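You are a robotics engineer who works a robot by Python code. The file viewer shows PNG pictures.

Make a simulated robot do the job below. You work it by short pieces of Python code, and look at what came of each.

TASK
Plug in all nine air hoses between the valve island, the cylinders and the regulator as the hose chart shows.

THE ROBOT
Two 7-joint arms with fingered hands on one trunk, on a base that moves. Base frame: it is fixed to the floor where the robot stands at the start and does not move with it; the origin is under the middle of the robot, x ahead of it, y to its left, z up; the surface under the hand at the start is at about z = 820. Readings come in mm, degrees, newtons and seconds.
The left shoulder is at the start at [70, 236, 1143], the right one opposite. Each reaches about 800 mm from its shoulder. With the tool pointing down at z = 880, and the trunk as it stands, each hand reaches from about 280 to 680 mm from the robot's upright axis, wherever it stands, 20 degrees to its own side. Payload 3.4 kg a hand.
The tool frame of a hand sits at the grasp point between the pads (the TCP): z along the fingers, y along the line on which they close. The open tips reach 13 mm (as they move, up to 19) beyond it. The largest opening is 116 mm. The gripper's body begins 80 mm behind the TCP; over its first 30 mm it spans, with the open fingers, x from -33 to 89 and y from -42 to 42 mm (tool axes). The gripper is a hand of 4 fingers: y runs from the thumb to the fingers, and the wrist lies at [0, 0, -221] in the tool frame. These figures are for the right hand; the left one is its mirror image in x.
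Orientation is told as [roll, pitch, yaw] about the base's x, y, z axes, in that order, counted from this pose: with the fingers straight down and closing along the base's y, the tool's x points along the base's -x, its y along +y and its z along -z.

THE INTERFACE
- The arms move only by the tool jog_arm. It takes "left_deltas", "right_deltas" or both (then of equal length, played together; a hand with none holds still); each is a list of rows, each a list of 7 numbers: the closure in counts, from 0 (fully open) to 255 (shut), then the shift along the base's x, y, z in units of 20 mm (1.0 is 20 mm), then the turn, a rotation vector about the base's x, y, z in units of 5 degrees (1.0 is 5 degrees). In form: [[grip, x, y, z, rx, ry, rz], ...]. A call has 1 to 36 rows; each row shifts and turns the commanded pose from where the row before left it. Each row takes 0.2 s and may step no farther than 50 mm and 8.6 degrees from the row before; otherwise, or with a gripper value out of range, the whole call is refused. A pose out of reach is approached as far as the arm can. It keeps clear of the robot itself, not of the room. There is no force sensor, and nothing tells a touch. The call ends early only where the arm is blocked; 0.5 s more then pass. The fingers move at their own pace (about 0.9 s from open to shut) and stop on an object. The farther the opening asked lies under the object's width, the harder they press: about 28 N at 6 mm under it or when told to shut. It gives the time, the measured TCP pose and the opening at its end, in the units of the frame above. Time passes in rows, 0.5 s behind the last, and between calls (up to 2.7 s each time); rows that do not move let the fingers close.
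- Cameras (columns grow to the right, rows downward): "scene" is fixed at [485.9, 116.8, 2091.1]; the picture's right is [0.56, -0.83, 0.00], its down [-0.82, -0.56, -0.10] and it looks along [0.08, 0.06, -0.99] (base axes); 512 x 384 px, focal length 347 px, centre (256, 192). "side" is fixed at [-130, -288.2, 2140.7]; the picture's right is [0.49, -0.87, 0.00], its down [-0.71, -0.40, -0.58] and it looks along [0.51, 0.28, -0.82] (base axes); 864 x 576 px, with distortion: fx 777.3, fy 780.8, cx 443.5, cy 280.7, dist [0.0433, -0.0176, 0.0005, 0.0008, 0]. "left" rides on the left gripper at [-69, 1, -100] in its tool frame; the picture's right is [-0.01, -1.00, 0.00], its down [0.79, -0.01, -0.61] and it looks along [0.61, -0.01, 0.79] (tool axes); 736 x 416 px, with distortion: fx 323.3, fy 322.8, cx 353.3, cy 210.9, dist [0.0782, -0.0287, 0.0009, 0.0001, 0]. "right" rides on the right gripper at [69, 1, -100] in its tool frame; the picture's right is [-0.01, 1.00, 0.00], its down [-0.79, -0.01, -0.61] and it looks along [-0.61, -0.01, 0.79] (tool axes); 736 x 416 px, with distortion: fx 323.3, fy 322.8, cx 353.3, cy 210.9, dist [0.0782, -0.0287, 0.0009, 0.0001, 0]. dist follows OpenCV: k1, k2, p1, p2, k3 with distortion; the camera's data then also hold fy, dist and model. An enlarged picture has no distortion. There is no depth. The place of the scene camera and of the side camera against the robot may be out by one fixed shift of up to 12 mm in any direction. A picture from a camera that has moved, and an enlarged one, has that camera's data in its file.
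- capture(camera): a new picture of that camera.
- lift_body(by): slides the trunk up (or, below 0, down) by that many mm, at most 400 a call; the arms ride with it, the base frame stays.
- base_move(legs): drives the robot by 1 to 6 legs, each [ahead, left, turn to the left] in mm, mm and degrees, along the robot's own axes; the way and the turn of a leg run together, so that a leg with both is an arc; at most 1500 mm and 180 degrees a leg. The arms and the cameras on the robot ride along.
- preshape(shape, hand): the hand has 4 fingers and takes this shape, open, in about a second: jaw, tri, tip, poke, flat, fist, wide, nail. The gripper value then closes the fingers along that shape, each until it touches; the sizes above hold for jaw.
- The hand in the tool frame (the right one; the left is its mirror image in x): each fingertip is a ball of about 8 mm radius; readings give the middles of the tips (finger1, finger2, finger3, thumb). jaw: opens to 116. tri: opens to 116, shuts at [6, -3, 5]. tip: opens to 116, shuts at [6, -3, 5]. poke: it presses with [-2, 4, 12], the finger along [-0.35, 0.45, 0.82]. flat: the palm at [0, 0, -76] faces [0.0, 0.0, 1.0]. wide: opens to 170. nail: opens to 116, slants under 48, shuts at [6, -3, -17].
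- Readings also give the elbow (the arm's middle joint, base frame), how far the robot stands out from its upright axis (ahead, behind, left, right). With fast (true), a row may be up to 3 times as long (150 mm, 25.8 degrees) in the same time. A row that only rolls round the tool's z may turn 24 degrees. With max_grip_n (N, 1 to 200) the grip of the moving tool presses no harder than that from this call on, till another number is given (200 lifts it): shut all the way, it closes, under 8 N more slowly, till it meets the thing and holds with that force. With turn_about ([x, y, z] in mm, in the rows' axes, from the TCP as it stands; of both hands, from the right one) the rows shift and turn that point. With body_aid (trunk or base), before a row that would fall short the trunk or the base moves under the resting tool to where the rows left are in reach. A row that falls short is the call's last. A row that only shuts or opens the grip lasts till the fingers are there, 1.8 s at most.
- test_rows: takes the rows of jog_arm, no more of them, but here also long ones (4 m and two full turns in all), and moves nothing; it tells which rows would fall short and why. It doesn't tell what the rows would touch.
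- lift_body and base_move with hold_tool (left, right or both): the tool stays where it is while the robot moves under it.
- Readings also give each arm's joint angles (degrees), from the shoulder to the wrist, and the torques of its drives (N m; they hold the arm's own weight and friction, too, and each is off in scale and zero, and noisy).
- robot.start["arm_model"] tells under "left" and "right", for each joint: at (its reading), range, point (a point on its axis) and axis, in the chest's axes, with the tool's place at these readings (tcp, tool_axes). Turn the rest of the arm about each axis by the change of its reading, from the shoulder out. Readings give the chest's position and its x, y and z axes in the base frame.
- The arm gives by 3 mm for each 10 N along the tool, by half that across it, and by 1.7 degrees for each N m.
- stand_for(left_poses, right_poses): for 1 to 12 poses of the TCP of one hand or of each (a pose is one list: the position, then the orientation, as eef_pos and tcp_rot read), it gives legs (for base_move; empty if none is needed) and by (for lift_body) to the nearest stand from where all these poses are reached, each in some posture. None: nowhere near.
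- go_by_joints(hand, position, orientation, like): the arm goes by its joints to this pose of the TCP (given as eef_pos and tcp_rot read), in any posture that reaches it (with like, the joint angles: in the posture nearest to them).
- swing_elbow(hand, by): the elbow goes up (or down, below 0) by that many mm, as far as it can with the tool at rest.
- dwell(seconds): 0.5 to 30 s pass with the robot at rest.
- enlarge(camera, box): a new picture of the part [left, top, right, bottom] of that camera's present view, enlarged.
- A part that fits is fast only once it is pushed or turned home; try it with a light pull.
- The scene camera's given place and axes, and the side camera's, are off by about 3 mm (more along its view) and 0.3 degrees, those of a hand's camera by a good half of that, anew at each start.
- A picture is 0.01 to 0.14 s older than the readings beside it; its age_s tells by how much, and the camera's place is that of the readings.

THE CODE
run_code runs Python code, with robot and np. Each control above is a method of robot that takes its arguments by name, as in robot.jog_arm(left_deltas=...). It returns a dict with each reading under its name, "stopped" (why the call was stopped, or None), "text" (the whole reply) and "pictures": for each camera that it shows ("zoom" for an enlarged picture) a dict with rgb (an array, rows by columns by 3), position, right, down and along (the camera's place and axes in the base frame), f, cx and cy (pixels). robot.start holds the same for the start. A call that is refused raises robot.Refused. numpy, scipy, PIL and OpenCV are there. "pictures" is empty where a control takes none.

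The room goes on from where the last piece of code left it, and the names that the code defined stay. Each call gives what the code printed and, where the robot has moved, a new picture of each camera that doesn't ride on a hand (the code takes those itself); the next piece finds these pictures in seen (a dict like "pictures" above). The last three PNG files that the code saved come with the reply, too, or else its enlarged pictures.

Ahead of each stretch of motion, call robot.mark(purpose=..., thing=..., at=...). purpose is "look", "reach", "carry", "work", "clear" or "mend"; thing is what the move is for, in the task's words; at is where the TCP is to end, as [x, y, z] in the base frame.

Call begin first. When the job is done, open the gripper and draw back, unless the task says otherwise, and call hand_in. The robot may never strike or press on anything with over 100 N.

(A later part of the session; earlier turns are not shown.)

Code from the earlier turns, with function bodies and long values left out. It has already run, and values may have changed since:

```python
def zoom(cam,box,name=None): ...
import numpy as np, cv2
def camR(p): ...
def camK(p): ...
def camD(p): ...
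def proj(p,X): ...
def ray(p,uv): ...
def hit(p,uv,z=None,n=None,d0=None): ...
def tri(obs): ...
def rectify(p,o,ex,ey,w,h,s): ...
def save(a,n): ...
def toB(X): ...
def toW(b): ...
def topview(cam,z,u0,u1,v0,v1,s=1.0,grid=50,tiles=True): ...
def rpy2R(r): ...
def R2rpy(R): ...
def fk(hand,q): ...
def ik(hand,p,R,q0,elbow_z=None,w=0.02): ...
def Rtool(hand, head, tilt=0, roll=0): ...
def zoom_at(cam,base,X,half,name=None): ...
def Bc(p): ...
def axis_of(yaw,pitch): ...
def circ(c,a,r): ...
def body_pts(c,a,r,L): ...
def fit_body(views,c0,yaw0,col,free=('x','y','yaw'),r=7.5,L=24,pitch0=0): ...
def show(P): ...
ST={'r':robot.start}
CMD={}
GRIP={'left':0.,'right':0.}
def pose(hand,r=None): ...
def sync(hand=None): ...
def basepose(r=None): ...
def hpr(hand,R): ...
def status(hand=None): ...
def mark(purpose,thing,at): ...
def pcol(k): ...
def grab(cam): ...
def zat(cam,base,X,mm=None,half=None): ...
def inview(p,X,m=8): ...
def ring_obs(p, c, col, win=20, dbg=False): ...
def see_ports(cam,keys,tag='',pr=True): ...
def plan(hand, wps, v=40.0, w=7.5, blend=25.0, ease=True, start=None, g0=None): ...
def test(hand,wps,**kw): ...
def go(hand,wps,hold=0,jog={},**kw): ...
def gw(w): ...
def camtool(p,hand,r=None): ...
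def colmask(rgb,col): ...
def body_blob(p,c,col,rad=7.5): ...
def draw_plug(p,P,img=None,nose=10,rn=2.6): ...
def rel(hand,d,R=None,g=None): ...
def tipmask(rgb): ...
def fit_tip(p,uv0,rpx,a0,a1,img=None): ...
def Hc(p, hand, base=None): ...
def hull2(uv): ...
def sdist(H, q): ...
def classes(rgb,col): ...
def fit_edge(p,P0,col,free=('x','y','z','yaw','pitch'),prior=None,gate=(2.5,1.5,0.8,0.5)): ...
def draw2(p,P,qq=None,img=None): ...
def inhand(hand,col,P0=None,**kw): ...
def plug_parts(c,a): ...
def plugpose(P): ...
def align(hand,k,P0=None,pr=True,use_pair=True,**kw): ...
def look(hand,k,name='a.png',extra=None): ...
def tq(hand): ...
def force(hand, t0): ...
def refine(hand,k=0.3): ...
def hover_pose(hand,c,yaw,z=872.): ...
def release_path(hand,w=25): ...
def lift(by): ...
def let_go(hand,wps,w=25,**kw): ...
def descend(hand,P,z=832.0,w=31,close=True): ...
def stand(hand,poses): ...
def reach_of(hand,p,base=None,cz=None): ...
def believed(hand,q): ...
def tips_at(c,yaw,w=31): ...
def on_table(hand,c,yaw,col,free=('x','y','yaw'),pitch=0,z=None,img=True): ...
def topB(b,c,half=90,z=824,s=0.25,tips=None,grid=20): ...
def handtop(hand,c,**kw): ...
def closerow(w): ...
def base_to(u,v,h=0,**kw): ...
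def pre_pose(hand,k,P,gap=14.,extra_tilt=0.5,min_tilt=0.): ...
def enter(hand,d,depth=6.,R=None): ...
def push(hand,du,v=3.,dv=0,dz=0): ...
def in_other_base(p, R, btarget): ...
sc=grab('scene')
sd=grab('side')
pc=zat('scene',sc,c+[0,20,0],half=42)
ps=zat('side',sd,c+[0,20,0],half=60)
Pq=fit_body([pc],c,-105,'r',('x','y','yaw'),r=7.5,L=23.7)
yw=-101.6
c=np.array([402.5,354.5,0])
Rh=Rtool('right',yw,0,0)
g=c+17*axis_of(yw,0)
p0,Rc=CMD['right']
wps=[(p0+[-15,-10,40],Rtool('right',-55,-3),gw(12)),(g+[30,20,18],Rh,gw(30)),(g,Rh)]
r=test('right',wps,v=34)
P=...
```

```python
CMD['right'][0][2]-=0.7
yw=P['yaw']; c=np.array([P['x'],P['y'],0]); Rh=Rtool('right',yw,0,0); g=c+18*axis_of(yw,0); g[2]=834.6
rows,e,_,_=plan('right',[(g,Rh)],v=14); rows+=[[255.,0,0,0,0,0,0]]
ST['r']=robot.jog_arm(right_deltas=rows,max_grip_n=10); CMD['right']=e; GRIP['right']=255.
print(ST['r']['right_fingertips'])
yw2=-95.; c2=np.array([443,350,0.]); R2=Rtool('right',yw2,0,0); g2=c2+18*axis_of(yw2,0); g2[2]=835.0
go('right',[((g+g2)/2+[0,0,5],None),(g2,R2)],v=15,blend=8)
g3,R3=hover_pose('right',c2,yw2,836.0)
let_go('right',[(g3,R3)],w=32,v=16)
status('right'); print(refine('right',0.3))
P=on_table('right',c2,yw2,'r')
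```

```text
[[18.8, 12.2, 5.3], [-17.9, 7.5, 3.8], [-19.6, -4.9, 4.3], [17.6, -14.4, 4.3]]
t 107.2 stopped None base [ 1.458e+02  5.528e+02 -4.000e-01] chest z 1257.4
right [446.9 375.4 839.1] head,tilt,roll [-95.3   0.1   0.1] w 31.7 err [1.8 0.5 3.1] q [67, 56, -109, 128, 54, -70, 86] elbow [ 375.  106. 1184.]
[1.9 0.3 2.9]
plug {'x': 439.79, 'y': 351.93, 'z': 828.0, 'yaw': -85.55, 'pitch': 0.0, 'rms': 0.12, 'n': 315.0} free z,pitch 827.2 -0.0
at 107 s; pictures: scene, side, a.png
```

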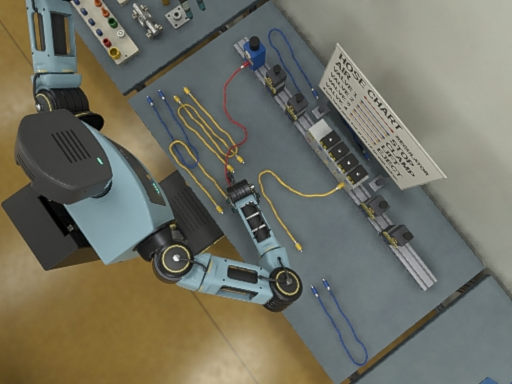

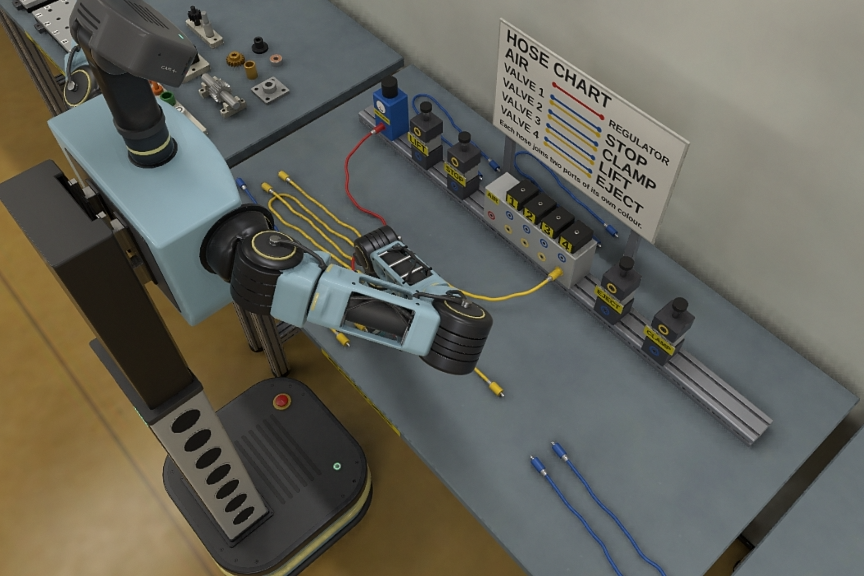

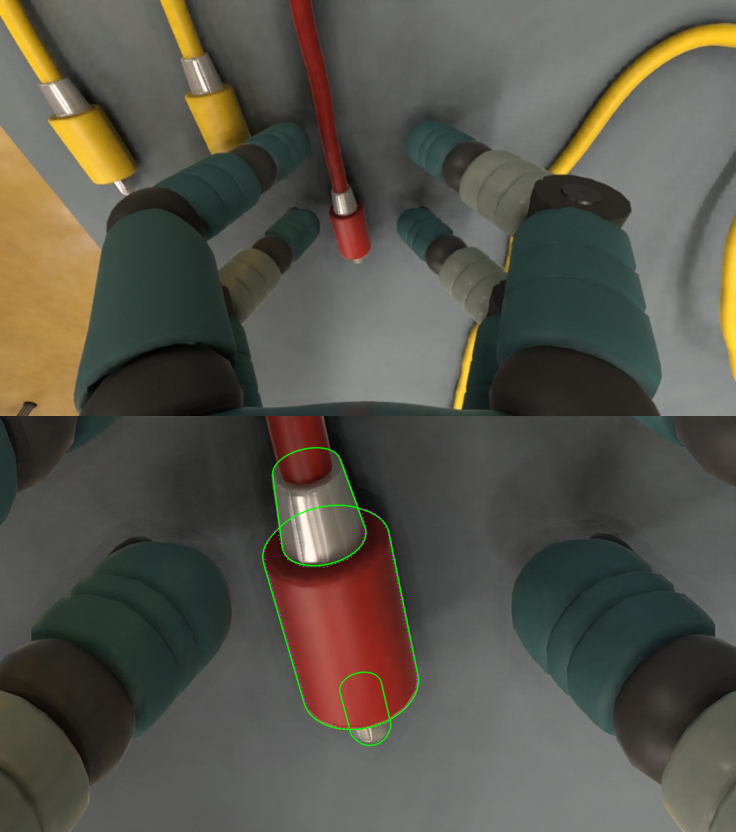

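```python
CMD['right'][0][2]=838.4
g,Rg=hover_pose('right',[P['x']+0.3,P['y']-0.8],-89.5,834.3)
mark('reach','red hose plug',g)
t0=tq('right')
rows,e,_,_=plan('right',[(g,Rg,gw(26))],v=5,w=3,ease=False); rows+=[[255.,0,0,0,0,0,0]]
ST['r']=robot.jog_arm(right_deltas=rows,max_grip_n=18); CMD['right']=e; GRIP['right']=255.
status('right'); print(ST['r']['right_fingertips'],force('right',t0))
Pn,p,b,qq=inhand('right','r'); print(show(Pn))
save(np.vstack([b['rgb'],draw2(p,Pn,qq)]),'a.png')
```

```text
t 109.7 stopped None base [ 1.458e+02  5.528e+02 -4.000e-01] chest z 1256.1
right [439.6 376.6 835.9] head,tilt,roll [-89.5   0.2   0.1] w 0.0 err [-0.2  0.5  1.6] q [69, 56, -112, 129, 54, -69, 82] elbow [ 375.  105. 1185.]
[[18.5, 8.7, 6.5], [-18.3, 12.4, 4.1], [-19.7, -11.3, 4.1], [18.1, -8.1, 5.6]] [ 1.3 -0.1 -4.1]
{'x': 23.47, 'y': -0.33, 'z': -6.11, 'yaw': -1.99, 'pitch': 0.23, 'rms': 0.09, 'n': 225.0}
at 110 s; pictures: scene, side, a.png
```

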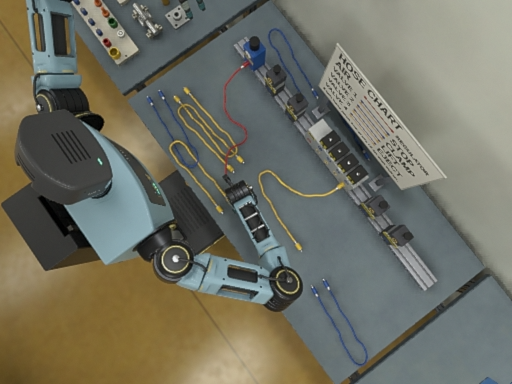

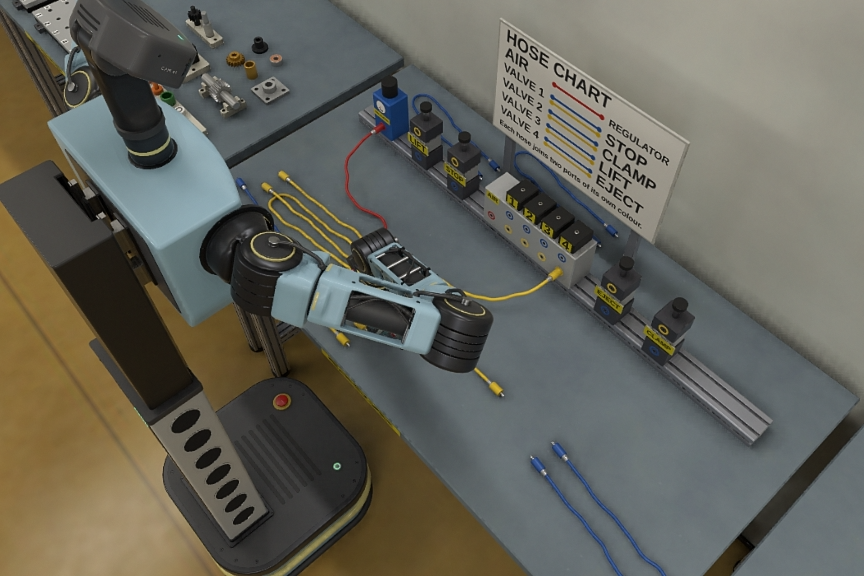

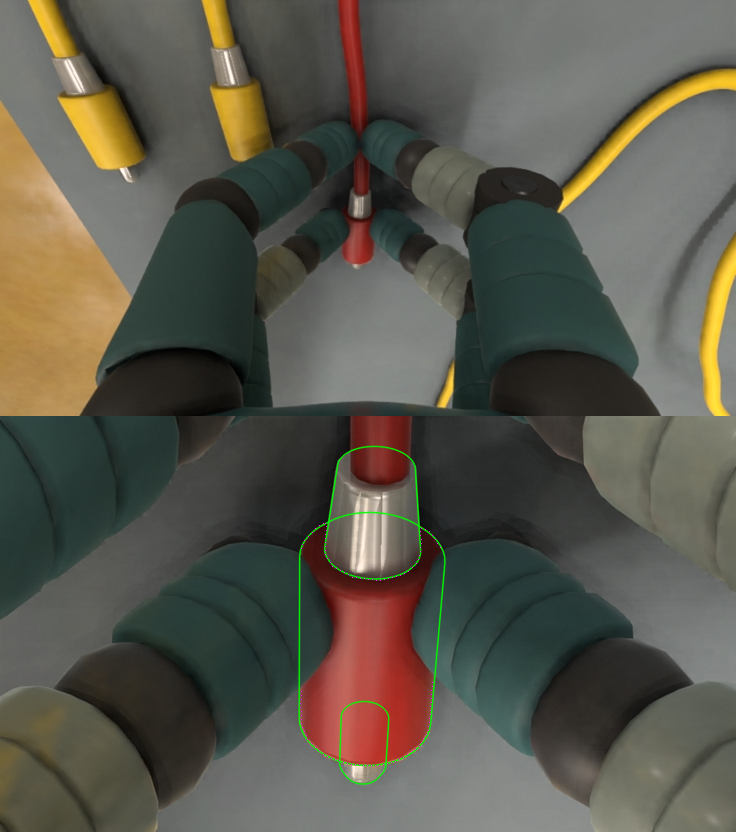

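```python
mark('carry','red hose plug',[696,402,889])
go('right',[rel('right',[0,0,0.01]),rel('right',[0,0,4]),rel('right',[4,3,22])],v=8,ease=True,jog=dict(max_grip_n=8))
status('right'); print(ST['r']['right_fingertips'])
Pn,p,b,qq=inhand('right','r'); print(show(Pn))
save(np.vstack([b['rgb'],draw2(p,Pn,qq)]),'a.png')
```

```text
t 111.2 stopped None base [ 1.458e+02  5.528e+02 -4.000e-01] chest z 1256.1
right [443.6 378.  855.6] head,tilt,roll [-89.5   0.2   0.1] w 0.0 err [-0.3 -1.1 -0.7] q [71, 57, -110, 131, 56, -71, 81] elbow [ 374.  104. 1190.]
[[18.5, 8.7, 6.5], [-19.0, 13.1, 4.0], [-19.2, -12.4, 3.9], [18.1, -8.1, 5.6]]
{'x': 24.4, 'y': -0.1, 'z': -7.77, 'yaw': -1.9, 'pitch': 0.67, 'rms': 0.08, 'n': 229.0}
at 111 s; pictures: scene, side, a.png
```

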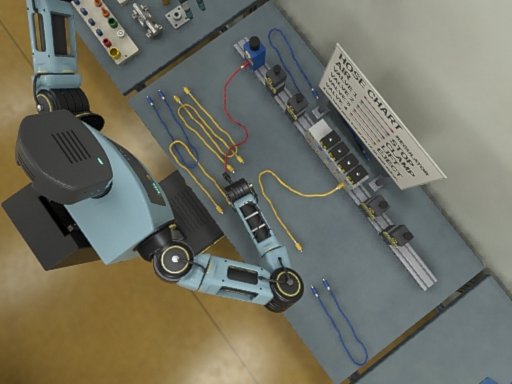

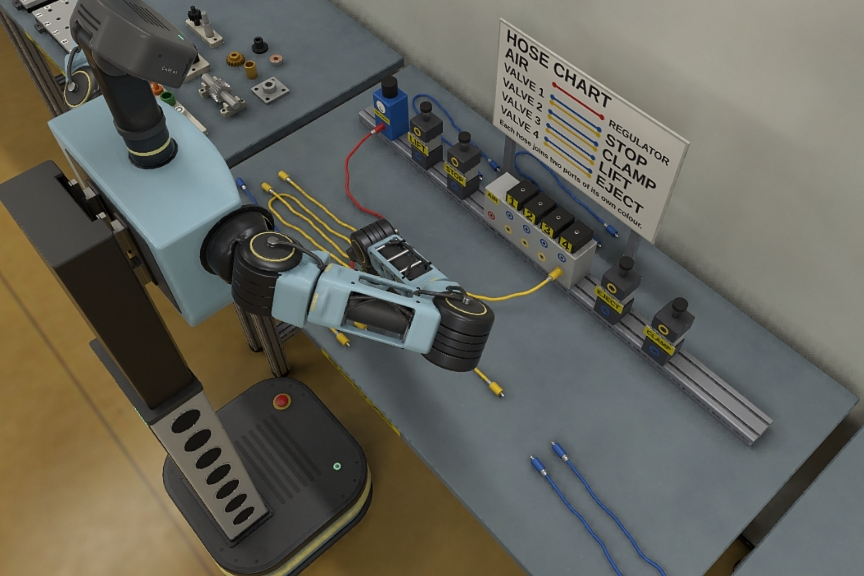

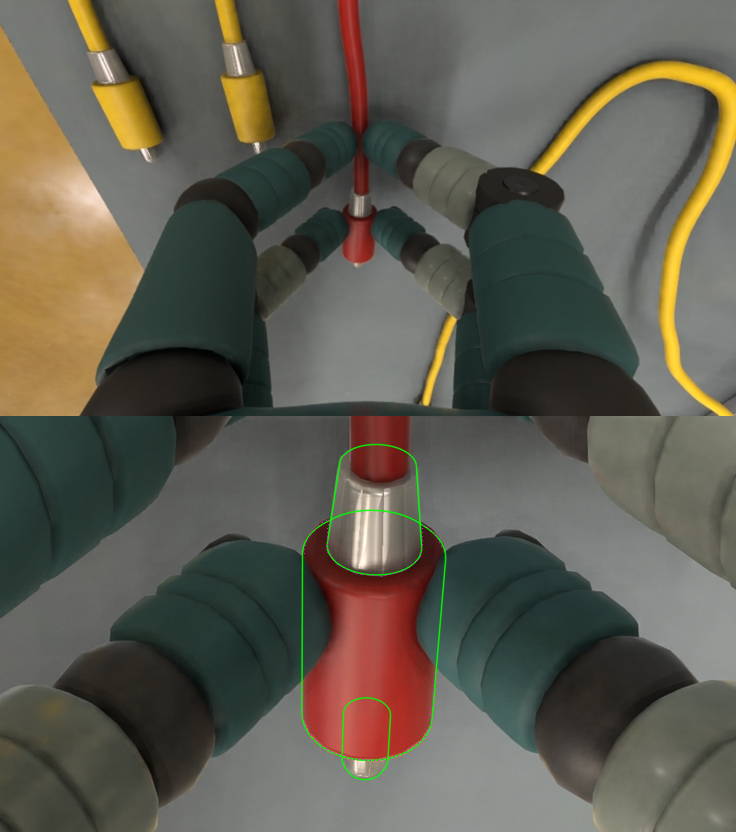

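```python
ST['r']=robot.jog_arm(right_deltas=[[255.,0,0,0,0,0,0]],max_grip_n=15); print(ST['r']['right_fingertips'])
P2,p,b,qq=inhand('right','r'); print(show(P2))
def P5(P): return {k:P[k] for k in('x','y','z','yaw','pitch')}
pp,pR=pre_pose('right','air',P2,min_tilt=1.0); print(pp)
wps=[([500,400,915],Rtool('right',-55,0)),(pp+[-40,0,20],pR),(pp,pR)]
r=test('right',wps,v=30)
if 'every row' in r['text'] and P2['z']>-9 and P2['rms']<0.2:
    go('right',wps,v=30,blend=20); status('right'); print(refine('right'),ST['r']['right_fingertips'])
    A=align('right','air',P0=P5(P2))
    save(np.vstack([A['full'],A['img']]),'a.png')
else: save(draw2(p,P2,qq),'a.png')
```

```text
[[18.5, 8.7, 6.5], [-19.1, 12.1, 3.5], [-19.4, -11.1, 3.6], [18.1, -8.1, 5.6]]
{'x': 24.08, 'y': 0.05, 'z': -7.61, 'yaw': -1.91, 'pitch': 0.33, 'rms': 0.08, 'n': 220.0}
[695.31171333 401.13818818 890.2053553 ]
15 rows: every row is in reach
right fingertips at the last pose, as now bent (base frame): [[773.0, 167.0, 883.0], [810.0, 159.0, 886.0], [804.0, 137.0, 886.0], [769.0, 150.0, 883.0]]
t 115.4 stopped None base [ 1.458e+02  5.528e+02 -4.000e-01] chest z 1253.1
right [695.  401.7 888.4] head,tilt,roll [ 1.8  1.  -0.1] w 0.0 err [-0.3  0.5 -1.8] q [81, 28, -103, 73, 87, -71, -46] elbow [ 466.  216. 1207.]
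[-0.8  0.7 -2. ] [[18.5, 8.7, 6.5], [-19.3, 13.1, 5.2], [-18.7, -11.6, 3.8], [18.1, -8.1, 5.6]]
plug {'x': 24.47, 'y': -0.21, 'z': -9.44, 'yaw': -1.74, 'pitch': -1.38, 'rms': 0.09, 'n': 228.0} axis yaw,pitch [ 0.1 -0.4]
ring [754.5 403.  883.6] r 10.55 cov 1.0 scale 1.0 port-nose [14.19 -2.61  3.52]
at 115 s; pictures: scene, side, a.png
```

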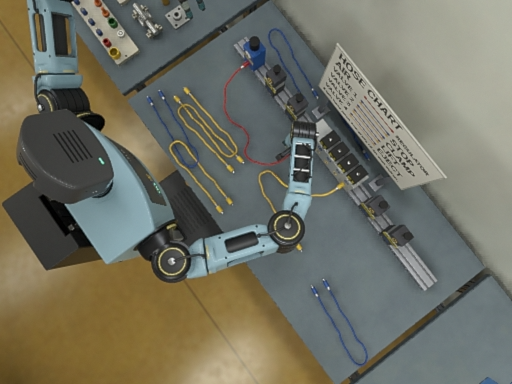

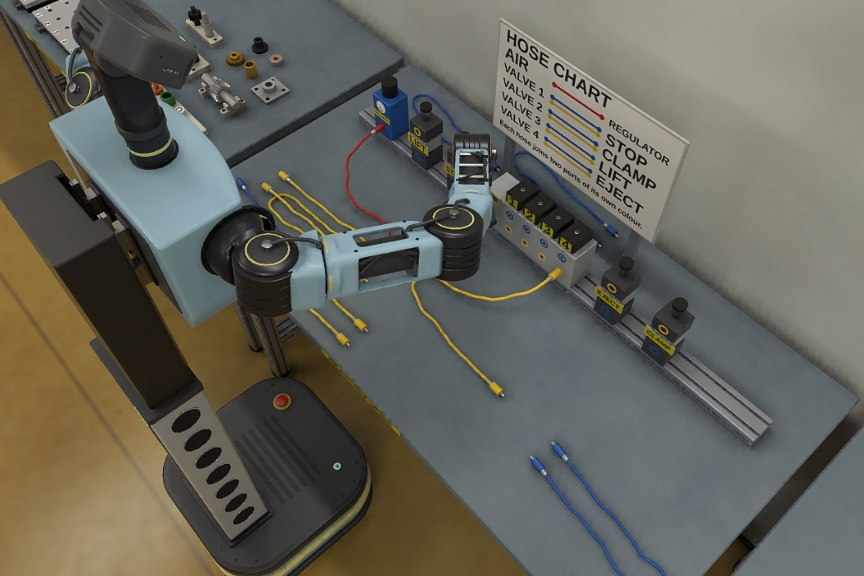

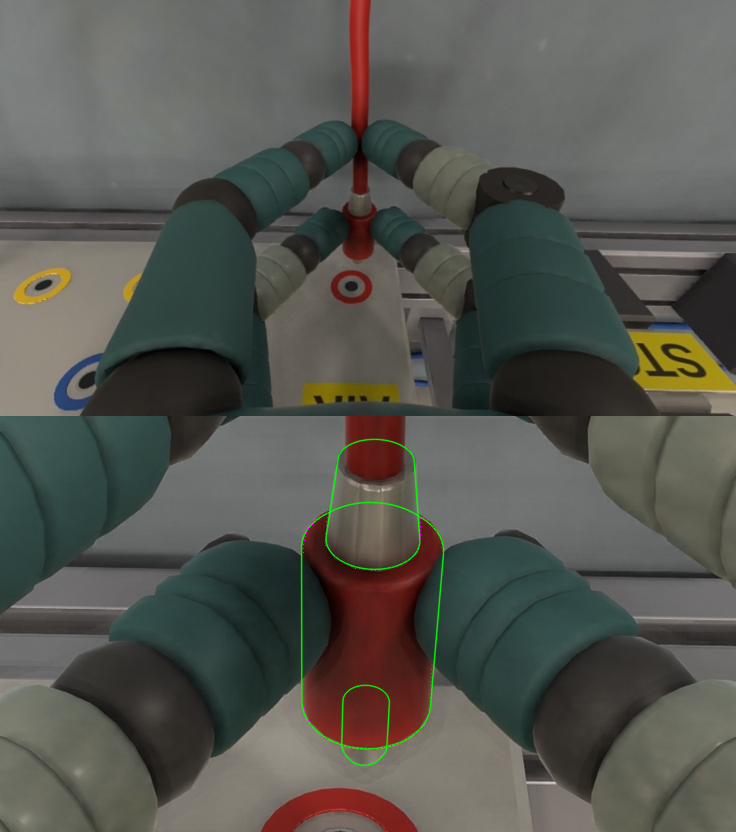

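```python
def seat_px(p,col):
    # distance (mm along the plug) between the plug's front edge and the ring's top edge in the hand picture
    return None
mark('work','red hose plug into AIR',[720,400,892])
enter('right',[14.4,-2.6,3.1])
p1,b=look('right','air in')
```

```text
t 117.0 stopped None base [ 1.457e+02  5.529e+02 -5.000e-01] chest z 1254.4
right [713.4 398.7 892.4] head,tilt,roll [1.8 1.1 0. ] w 0.0 err [-2.1 -0.1 -0.3] q [81, 25, -102, 65, 88, -72, -50] elbow [ 472.  229. 1206.]
[[18.5, 8.7, 6.5], [-19.3, 13.1, 5.2], [-18.7, -11.6, 3.8], [18.1, -8.1, 5.6]] F [ 5.7  0.4 -0.7]
at 117 s; pictures: scene, side, a.png
```

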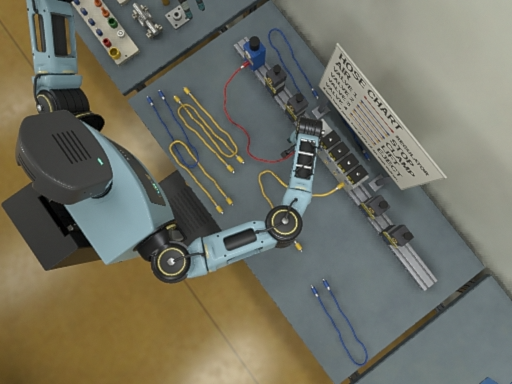

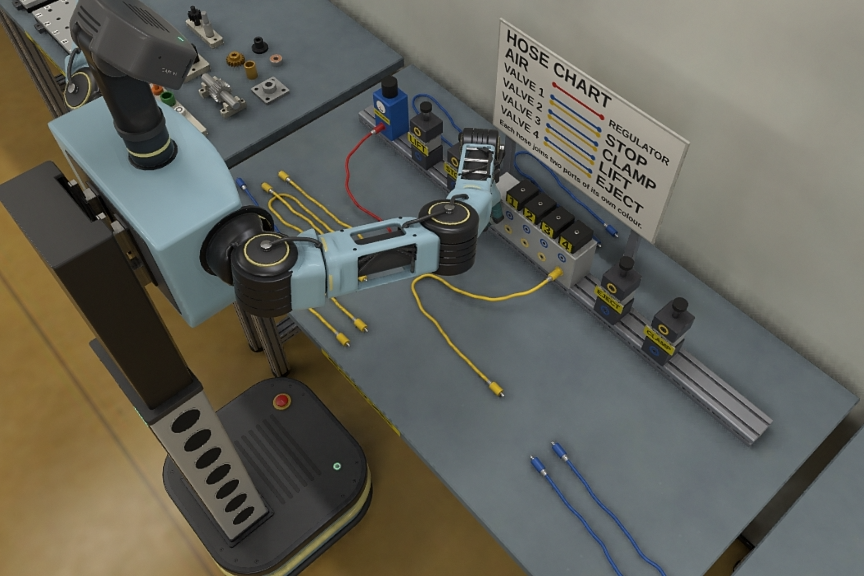

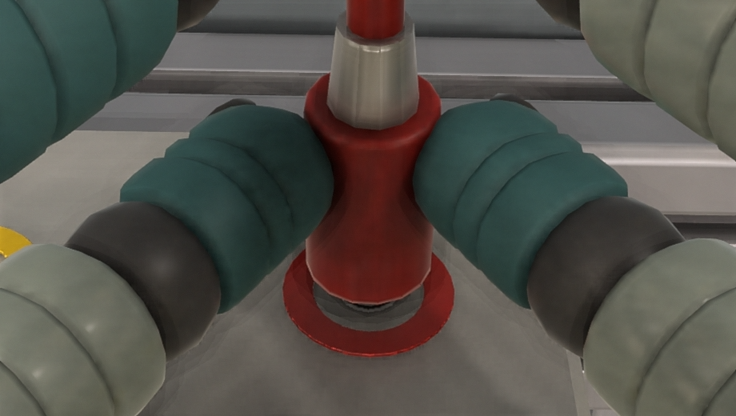

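```python
def home_and_pull(hand,k,du=12.,target=15.,pull=4.5):
    F=push(hand,du,v=3.5)
    if F[0]<target-2.5:
        F=push(hand,min(3.5,(target-F[0])/1.6))
    p2,b=look(hand,k+' home')
    F=push(hand,-(F[0]+pull)/1.7,v=5)
    p3,b=look(hand,k+' pull',extra=p2['rgb']); print(ST['r'][hand+'_fingertips'])
home_and_pull('right','air')
```

```text
push 12.0 F [14.4  0.2  0.4] tcp [722.1 398.6 893.9] None
push -11.117647058823529 F [-1.5 -0.1  0.3] tcp [719.4 397.9 893.4] None
[[18.5, 8.7, 6.5], [-18.9, 11.7, 4.2], [-18.8, -10.9, 3.9], [18.1, -8.1, 5.6]]
at 119 s; pictures: scene, side, a.png
```

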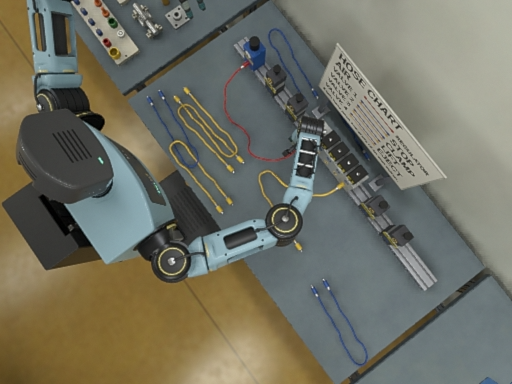

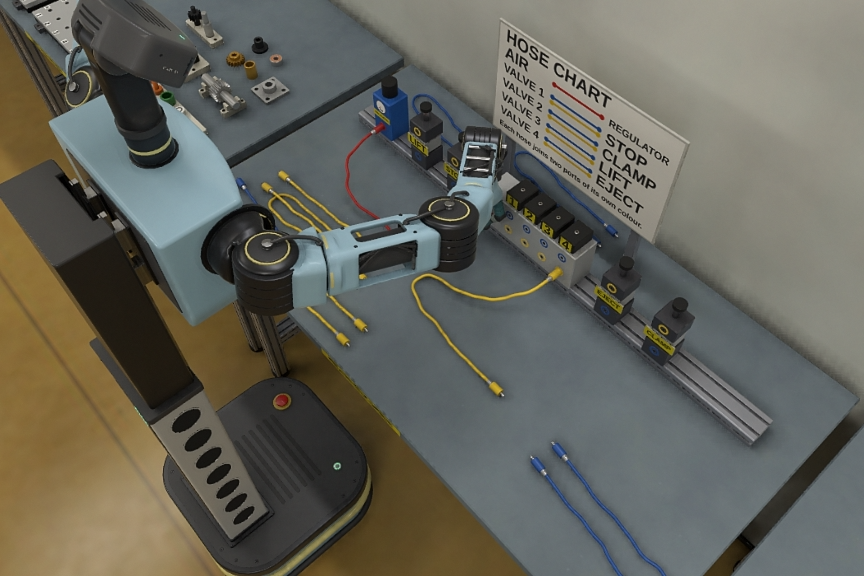

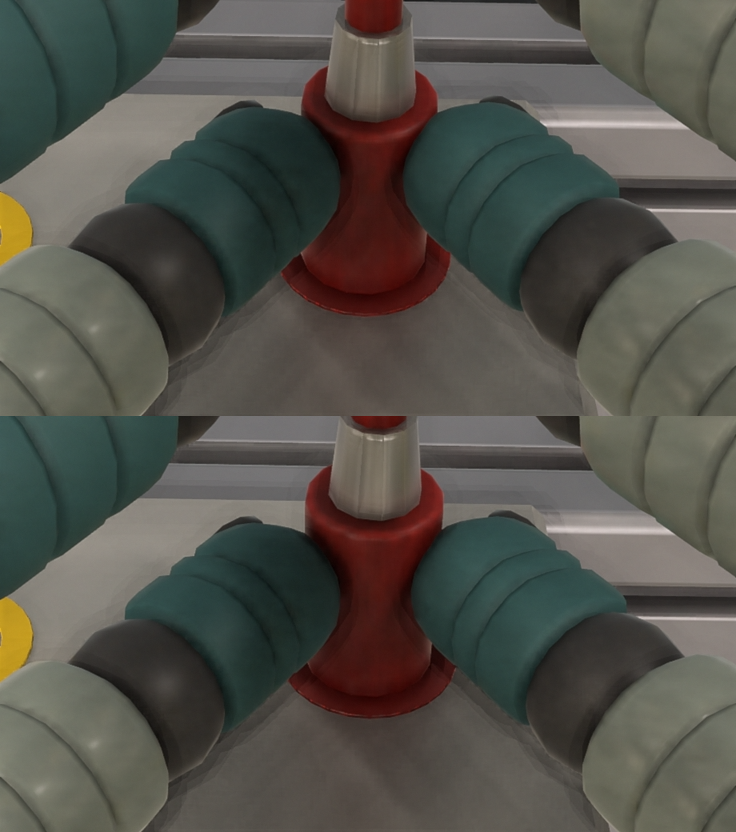

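```python
F=push('right',-2.0,v=4)
p3,b=look('right','air pull')
sc=grab('scene'); c=np.array([523,504,829.]); pc=zat('scene',sc,c+[-10,30,0],half=42)
Pq=fit_body([pc],c,-87,'y',('x','y','yaw'),r=7.5,L=23.7); print(show(Pq))
save(topB(pc,c+[-10,30,0],half=80,z=826,s=0.25,tips=tips_at([Pq['x'],Pq['y']],Pq['yaw'],27)),'b.png')
```

```text
push -2.0 F [-5.4 -0.7 -0.2] tcp [717.8 398.9 893.5] None
{'x': 522.84, 'y': 502.99, 'z': 829.0, 'yaw': -83.21, 'pitch': 0.0, 'r': 7.5, 'L': 23.7, 'rms': 0.24}
at 120 s; pictures: scene, side, a.png, b.png
```

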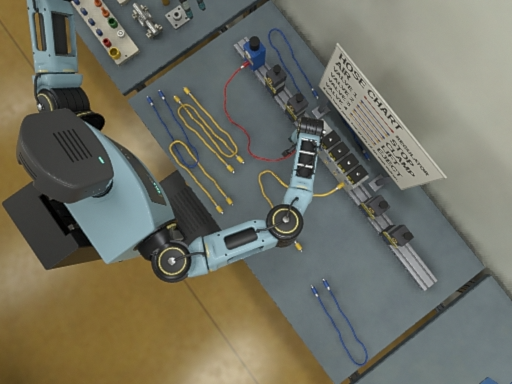

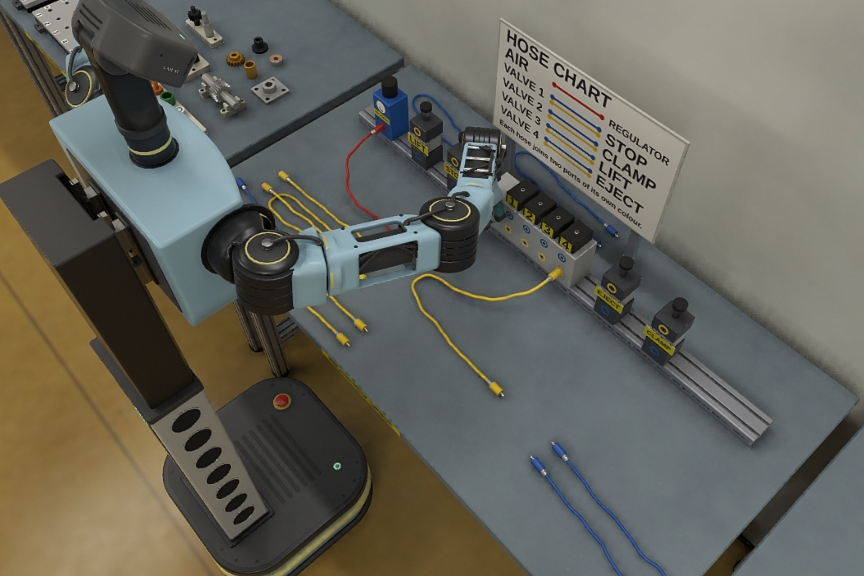

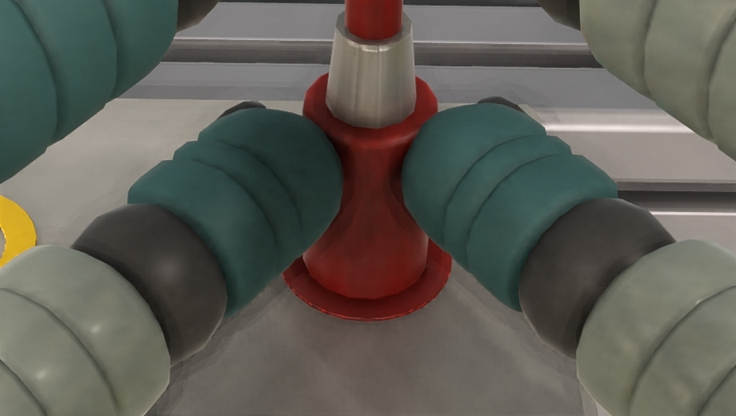

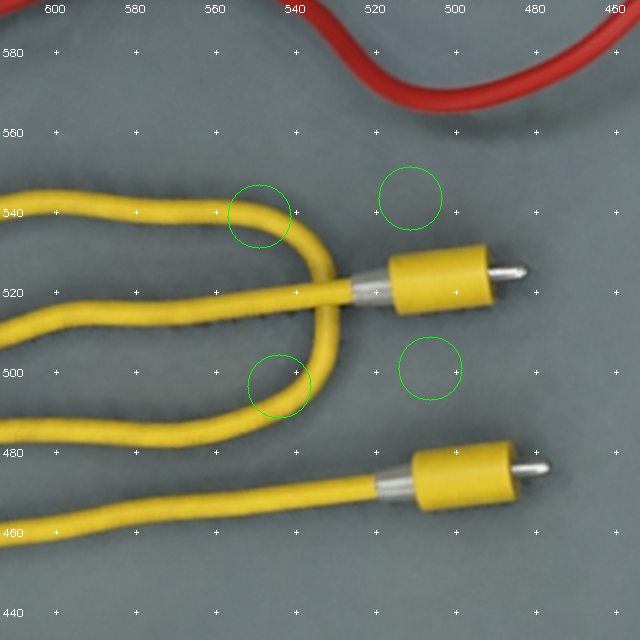

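```python
yw=-83.2; c=np.array([523.3,503.5,0]); Rh=Rtool('right',yw,0,0); g=c+4*axis_of(yw,0); g[2]=864
p0,Rc=CMD['right']
wps=[(p0+[-8,0,20],Rc,gw(27)),(p0+[-55,15,38],Rc),(g+[15,-5,28],Rh,gw(28)),(g,Rh)]
r=test('right',wps,v=36)
if 'every row' in r['text']:
    mark('reach','yellow hose plug',g)
    let_go('right',wps,v=36,blend=15); status('right'); print(refine('right',0.6))
    P=on_table('right',c,yw,'y',pitch=-3,z=828.6)
```

```text
16 rows: every row is in reach
right fingertips at the last pose, as now bent (base frame): [[671.0, 317.0, 857.0], [665.0, 280.0, 859.0], [643.0, 285.0, 860.0], [654.0, 320.0, 857.0]]
t 124.4 stopped None base [ 1.458e+02  5.528e+02 -4.000e-01] chest z 1255.7
right [524.  500.2 861.4] head,tilt,roll [-83.4   0.    0.5] w 28.0 err [ 0.2  0.6 -2.6] q [76, 27, -107, 106, 70, -72, 78] elbow [ 463.  216. 1186.]
[-0.6  0.2 -2. ]
plug {'x': 522.44, 'y': 500.9, 'z': 828.6, 'yaw': -83.45, 'pitch': 0.0, 'rms': 0.16, 'n': 317.0} free z,pitch 831.4 -2.2
at 124 s; pictures: scene, side, a.png
```

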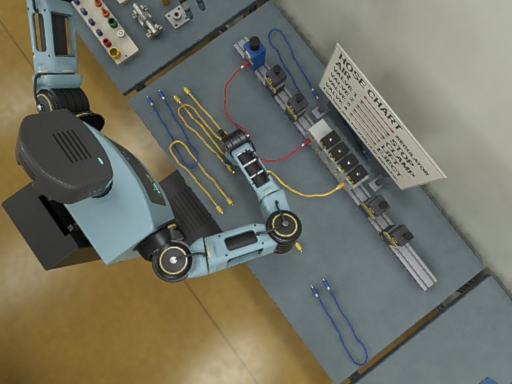

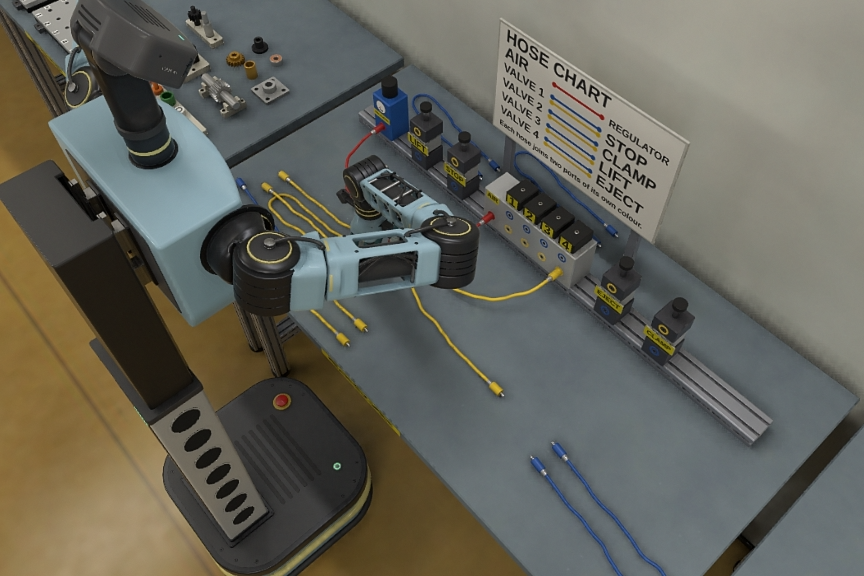

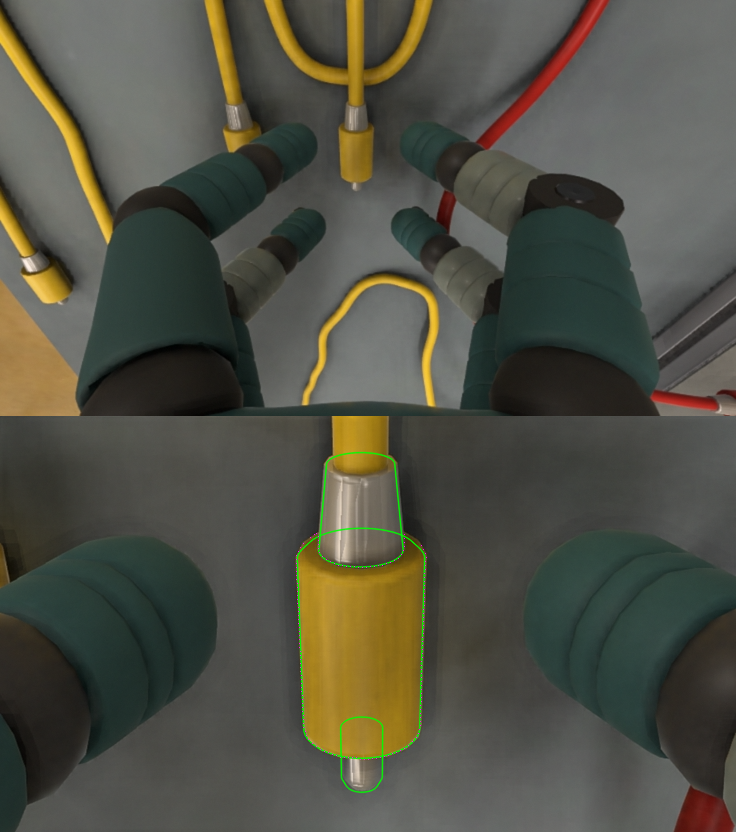

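```python
CMD['right'][0][2]-=0.6
yw=P['yaw']; c=np.array([P['x'],P['y']+0.5,0]); Rh=Rtool('right',yw,0,0)
g1=c+4*axis_of(yw,0); g1[2]=835.0
g2,_=hover_pose('right',c,yw,834.4)
mark('reach','yellow hose plug',g2); t0=tq('right')
go('right',[(g1,Rh),(g2,Rh)],v=13,blend=4)
status('right'); print(refine('right',0.3),force('right',t0))
Pn,p,b,qq=inhand('right','y'); print(show(Pn))
save(np.vstack([b['rgb'],draw2(p,Pn,qq)]),'a.png')
```

```text
t 126.1 stopped None base [ 1.458e+02  5.528e+02 -4.000e-01] chest z 1255.7
right [520.3 525.4 837.2] head,tilt,roll [-83.3   0.1   0.3] w 28.0 err [ 0.7 -0.8  2.8] q [72, 21, -107, 100, 68, -71, 79] elbow [ 465.  243. 1164.]
[-0.1 -0.3  2.4] [-0.4  2.2 -0.6]
{'x': 23.56, 'y': 0.35, 'z': -6.77, 'yaw': 0.06, 'pitch': -2.51, 'rms': 0.1, 'n': 360.0}
at 126 s; pictures: scene, side, a.png
```

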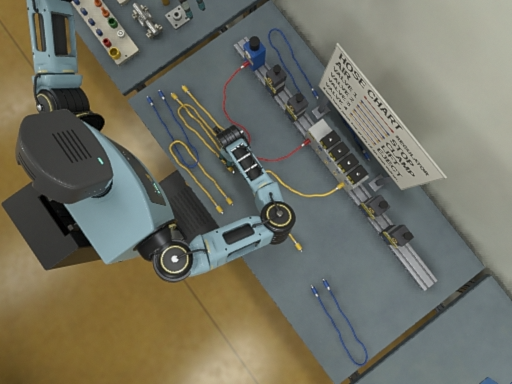

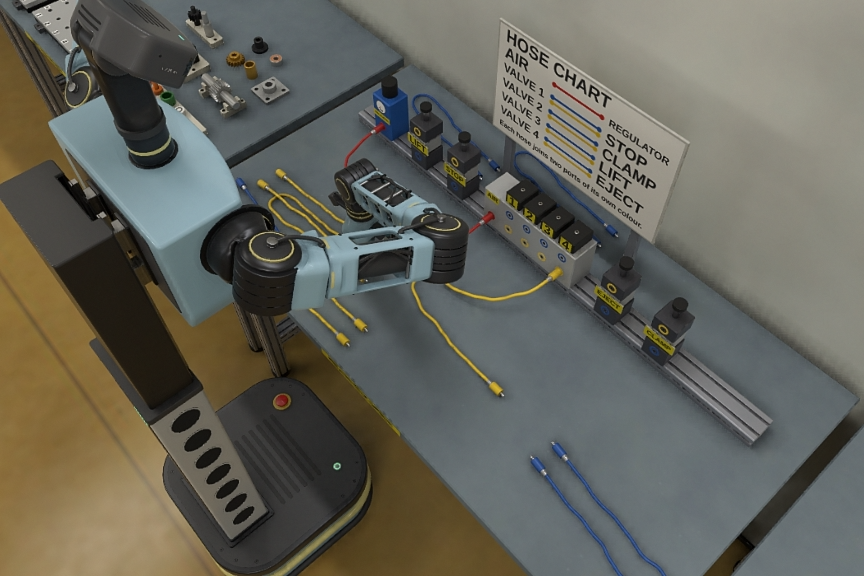

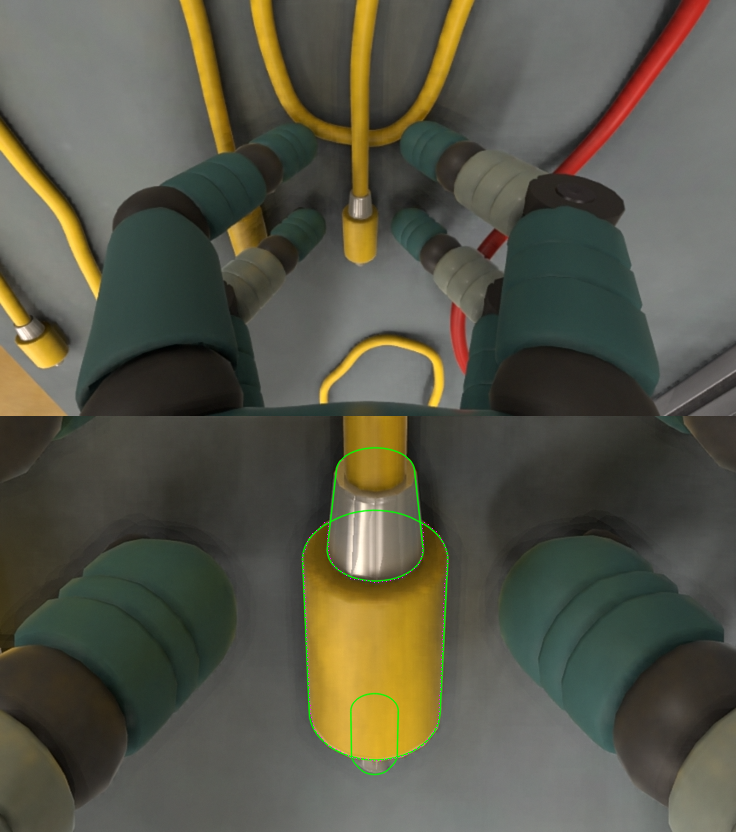

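```python
def rows_to(hand,wps,**kw):
    rows,e,g,_=plan(hand,wps,**kw); CMD[hand]=e; GRIP[hand]=g; return rows
def send(hand,rows,**kw):
    ST['r']=robot.jog_arm(**{hand+'_deltas':rows},**kw)
    if ST['r']['stopped']: print('STOPPED',ST['r']['stopped'])
    GRIP[hand]=rows[-1][0]
t0=tq('right')
rows=rows_to('right',[rel('right',[0,0.3,-2.4])],ease=False)+[closerow(11)]
send('right',rows,max_grip_n=10); status('right'); print(ST['r']['right_fingertips'],force('right',t0))
Pn,p,b,qq=inhand('right','y'); print(show(Pn))
save(np.vstack([b['rgb'],draw2(p,Pn,qq)]),'a.png')
```

```text
t 127.1 stopped None base [ 1.458e+02  5.528e+02 -4.000e-01] chest z 1255.3
right [519.3 526.4 835.2] head,tilt,roll [-83.3  -0.1   0.4] w 20.2 err [-0.2 -0.1  2.5] q [72, 21, -107, 100, 68, -71, 79] elbow [ 467.  243. 1167.]
[[18.7, 18.4, 4.1], [-19.7, 13.7, 3.9], [-18.9, -12.8, 4.1], [18.5, -19.0, 3.2]] [-2.3  0.8 -5.8]
{'x': 23.66, 'y': -0.55, 'z': -4.73, 'yaw': -1.37, 'pitch': -1.08, 'rms': 0.15, 'n': 260.0}
at 127 s; pictures: scene, side, a.png
```

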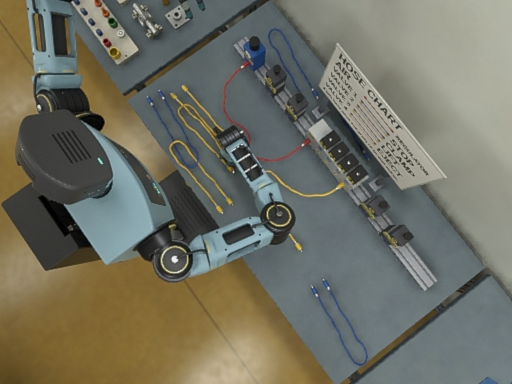

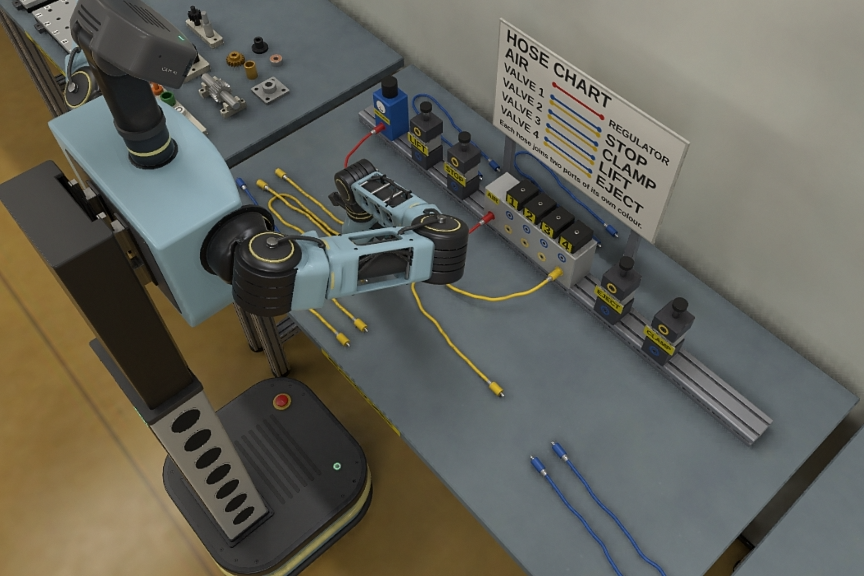

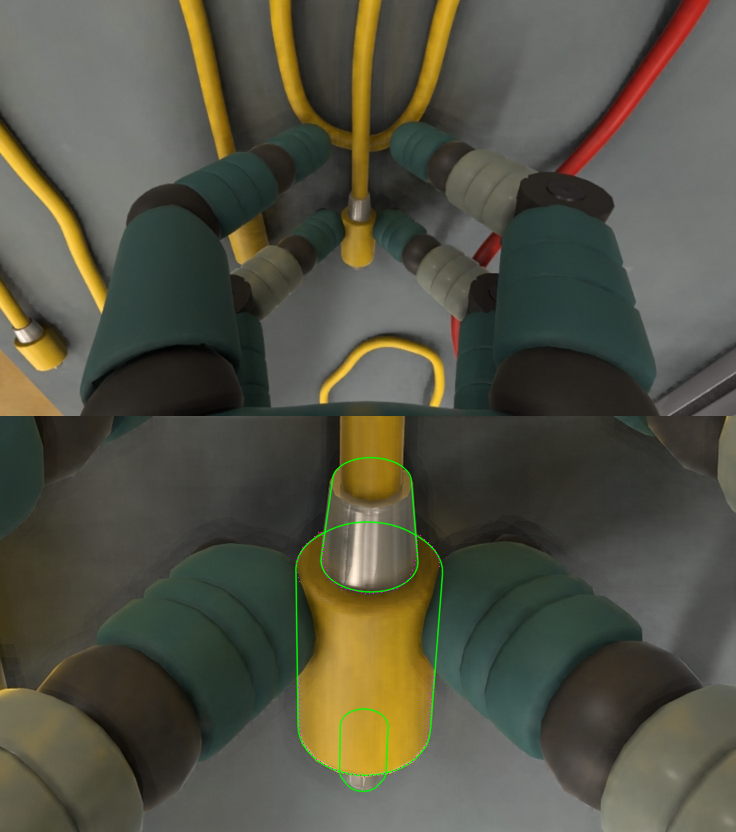

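```python
def lift_firm(hand,col,d=(2,0,22),N=15):
    rows=rows_to(hand,[rel(hand,[0,0,7]),rel(hand,d)],v=9,ease=False)
    send(hand,rows); print('light',ST['r'][hand+'_fingertips'])
    Pa,p,b,qq=inhand(hand,col); print(show(Pa))
    if Pa['rms']<0.22 and -10<Pa['z']<-2 and Pa['n']>150:
        send(hand,[[255.,0,0,0,0,0,0]],max_grip_n=N); print('firm',ST['r'][hand+'_fingertips'])
        Pa,p,b,qq=inhand(hand,col); print(show(Pa))
    save(np.vstack([b['rgb'],draw2(p,Pa,qq)]),'a.png'); return Pa
mark('carry','yellow hose plug',[696,352,889])
Pn=lift_firm('right','y',(2,-4,25))
```

```text
light [[18.2, 8.2, 1.2], [-19.2, 12.0, 4.1], [-18.9, -12.8, 4.1], [18.4, -8.7, 3.4]]
{'x': 24.21, 'y': -0.63, 'z': -6.69, 'yaw': -0.71, 'pitch': 1.24, 'rms': 0.11, 'n': 275.0}
firm [[19.2, 5.9, 5.0], [-19.0, 5.3, 3.8], [-19.1, -4.7, 4.0], [18.4, -5.1, 3.7]]
{'x': 12.76, 'y': -1.91, 'z': -13.32, 'yaw': 4.43, 'pitch': -50.54, 'rms': 0.23, 'n': 82.0}
at 131 s; pictures: scene, side, a.png
```

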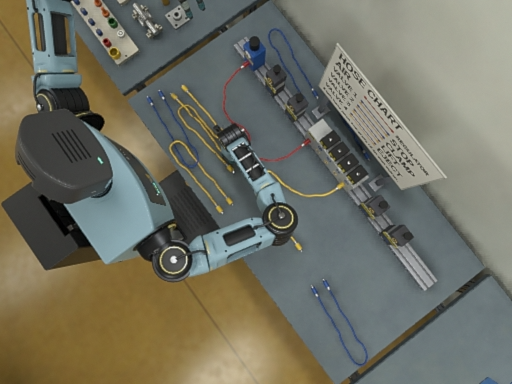

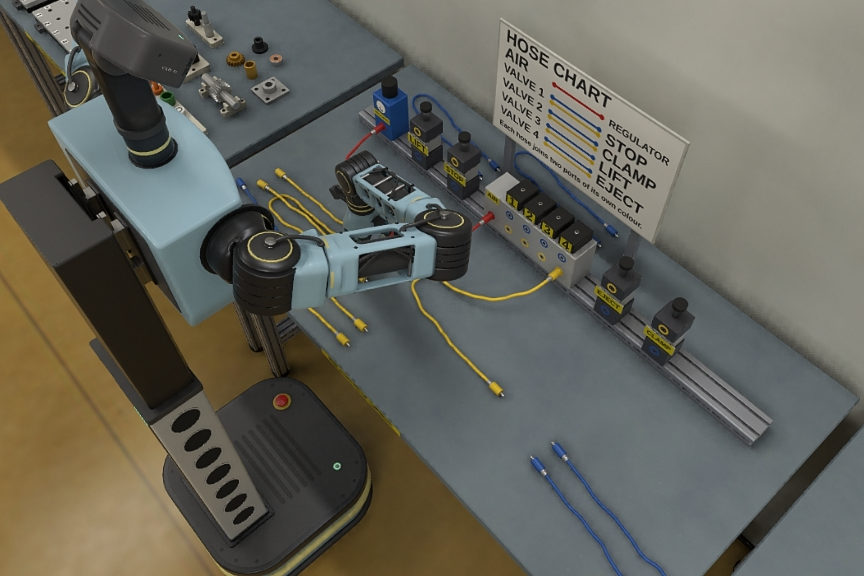

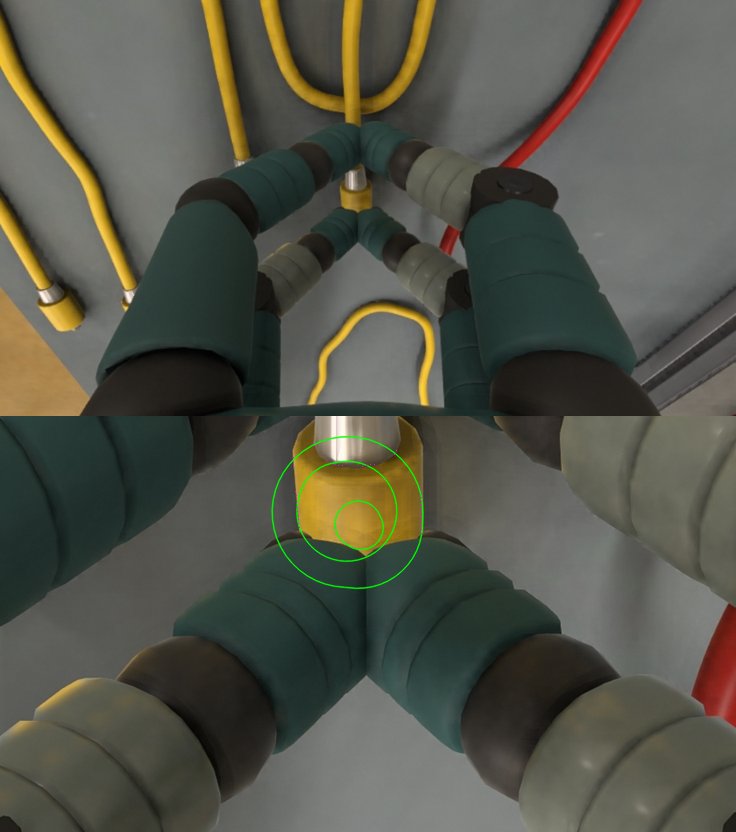

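```python
mark('mend','yellow hose plug',[520,527,834])
send('right',[[float(gw(30)),0,0,0,0,0,0]]); status('right'); print(refine('right',0.7))
P=on_table('right',[522.4,501],-83.5,'y',z=828.2)
save(handtop('right',[520,520],half=60,s=0.2,grid=10,tips=tips_at([P['x'],P['y']],P['yaw'],27)),'b.png')
```

```text
t 131.6 stopped None base [ 1.458e+02  5.528e+02 -4.000e-01] chest z 1255.7
right [521.7 521.5 857.1] head,tilt,roll [-83.3   0.1   0.3] w 30.2 err [ 0.2 -1.  -0.6] q [75, 22, -106, 103, 70, -72, 79] elbow [ 468.  239. 1180.]
[-0.1 -0.2 -0.7]
plug {'x': 523.55, 'y': 497.27, 'z': 828.2, 'yaw': -81.6, 'pitch': 0.0, 'rms': 0.19, 'n': 319.0} free z,pitch 830.9 -3.2
at 132 s; pictures: scene, side, a.png, b.png
```

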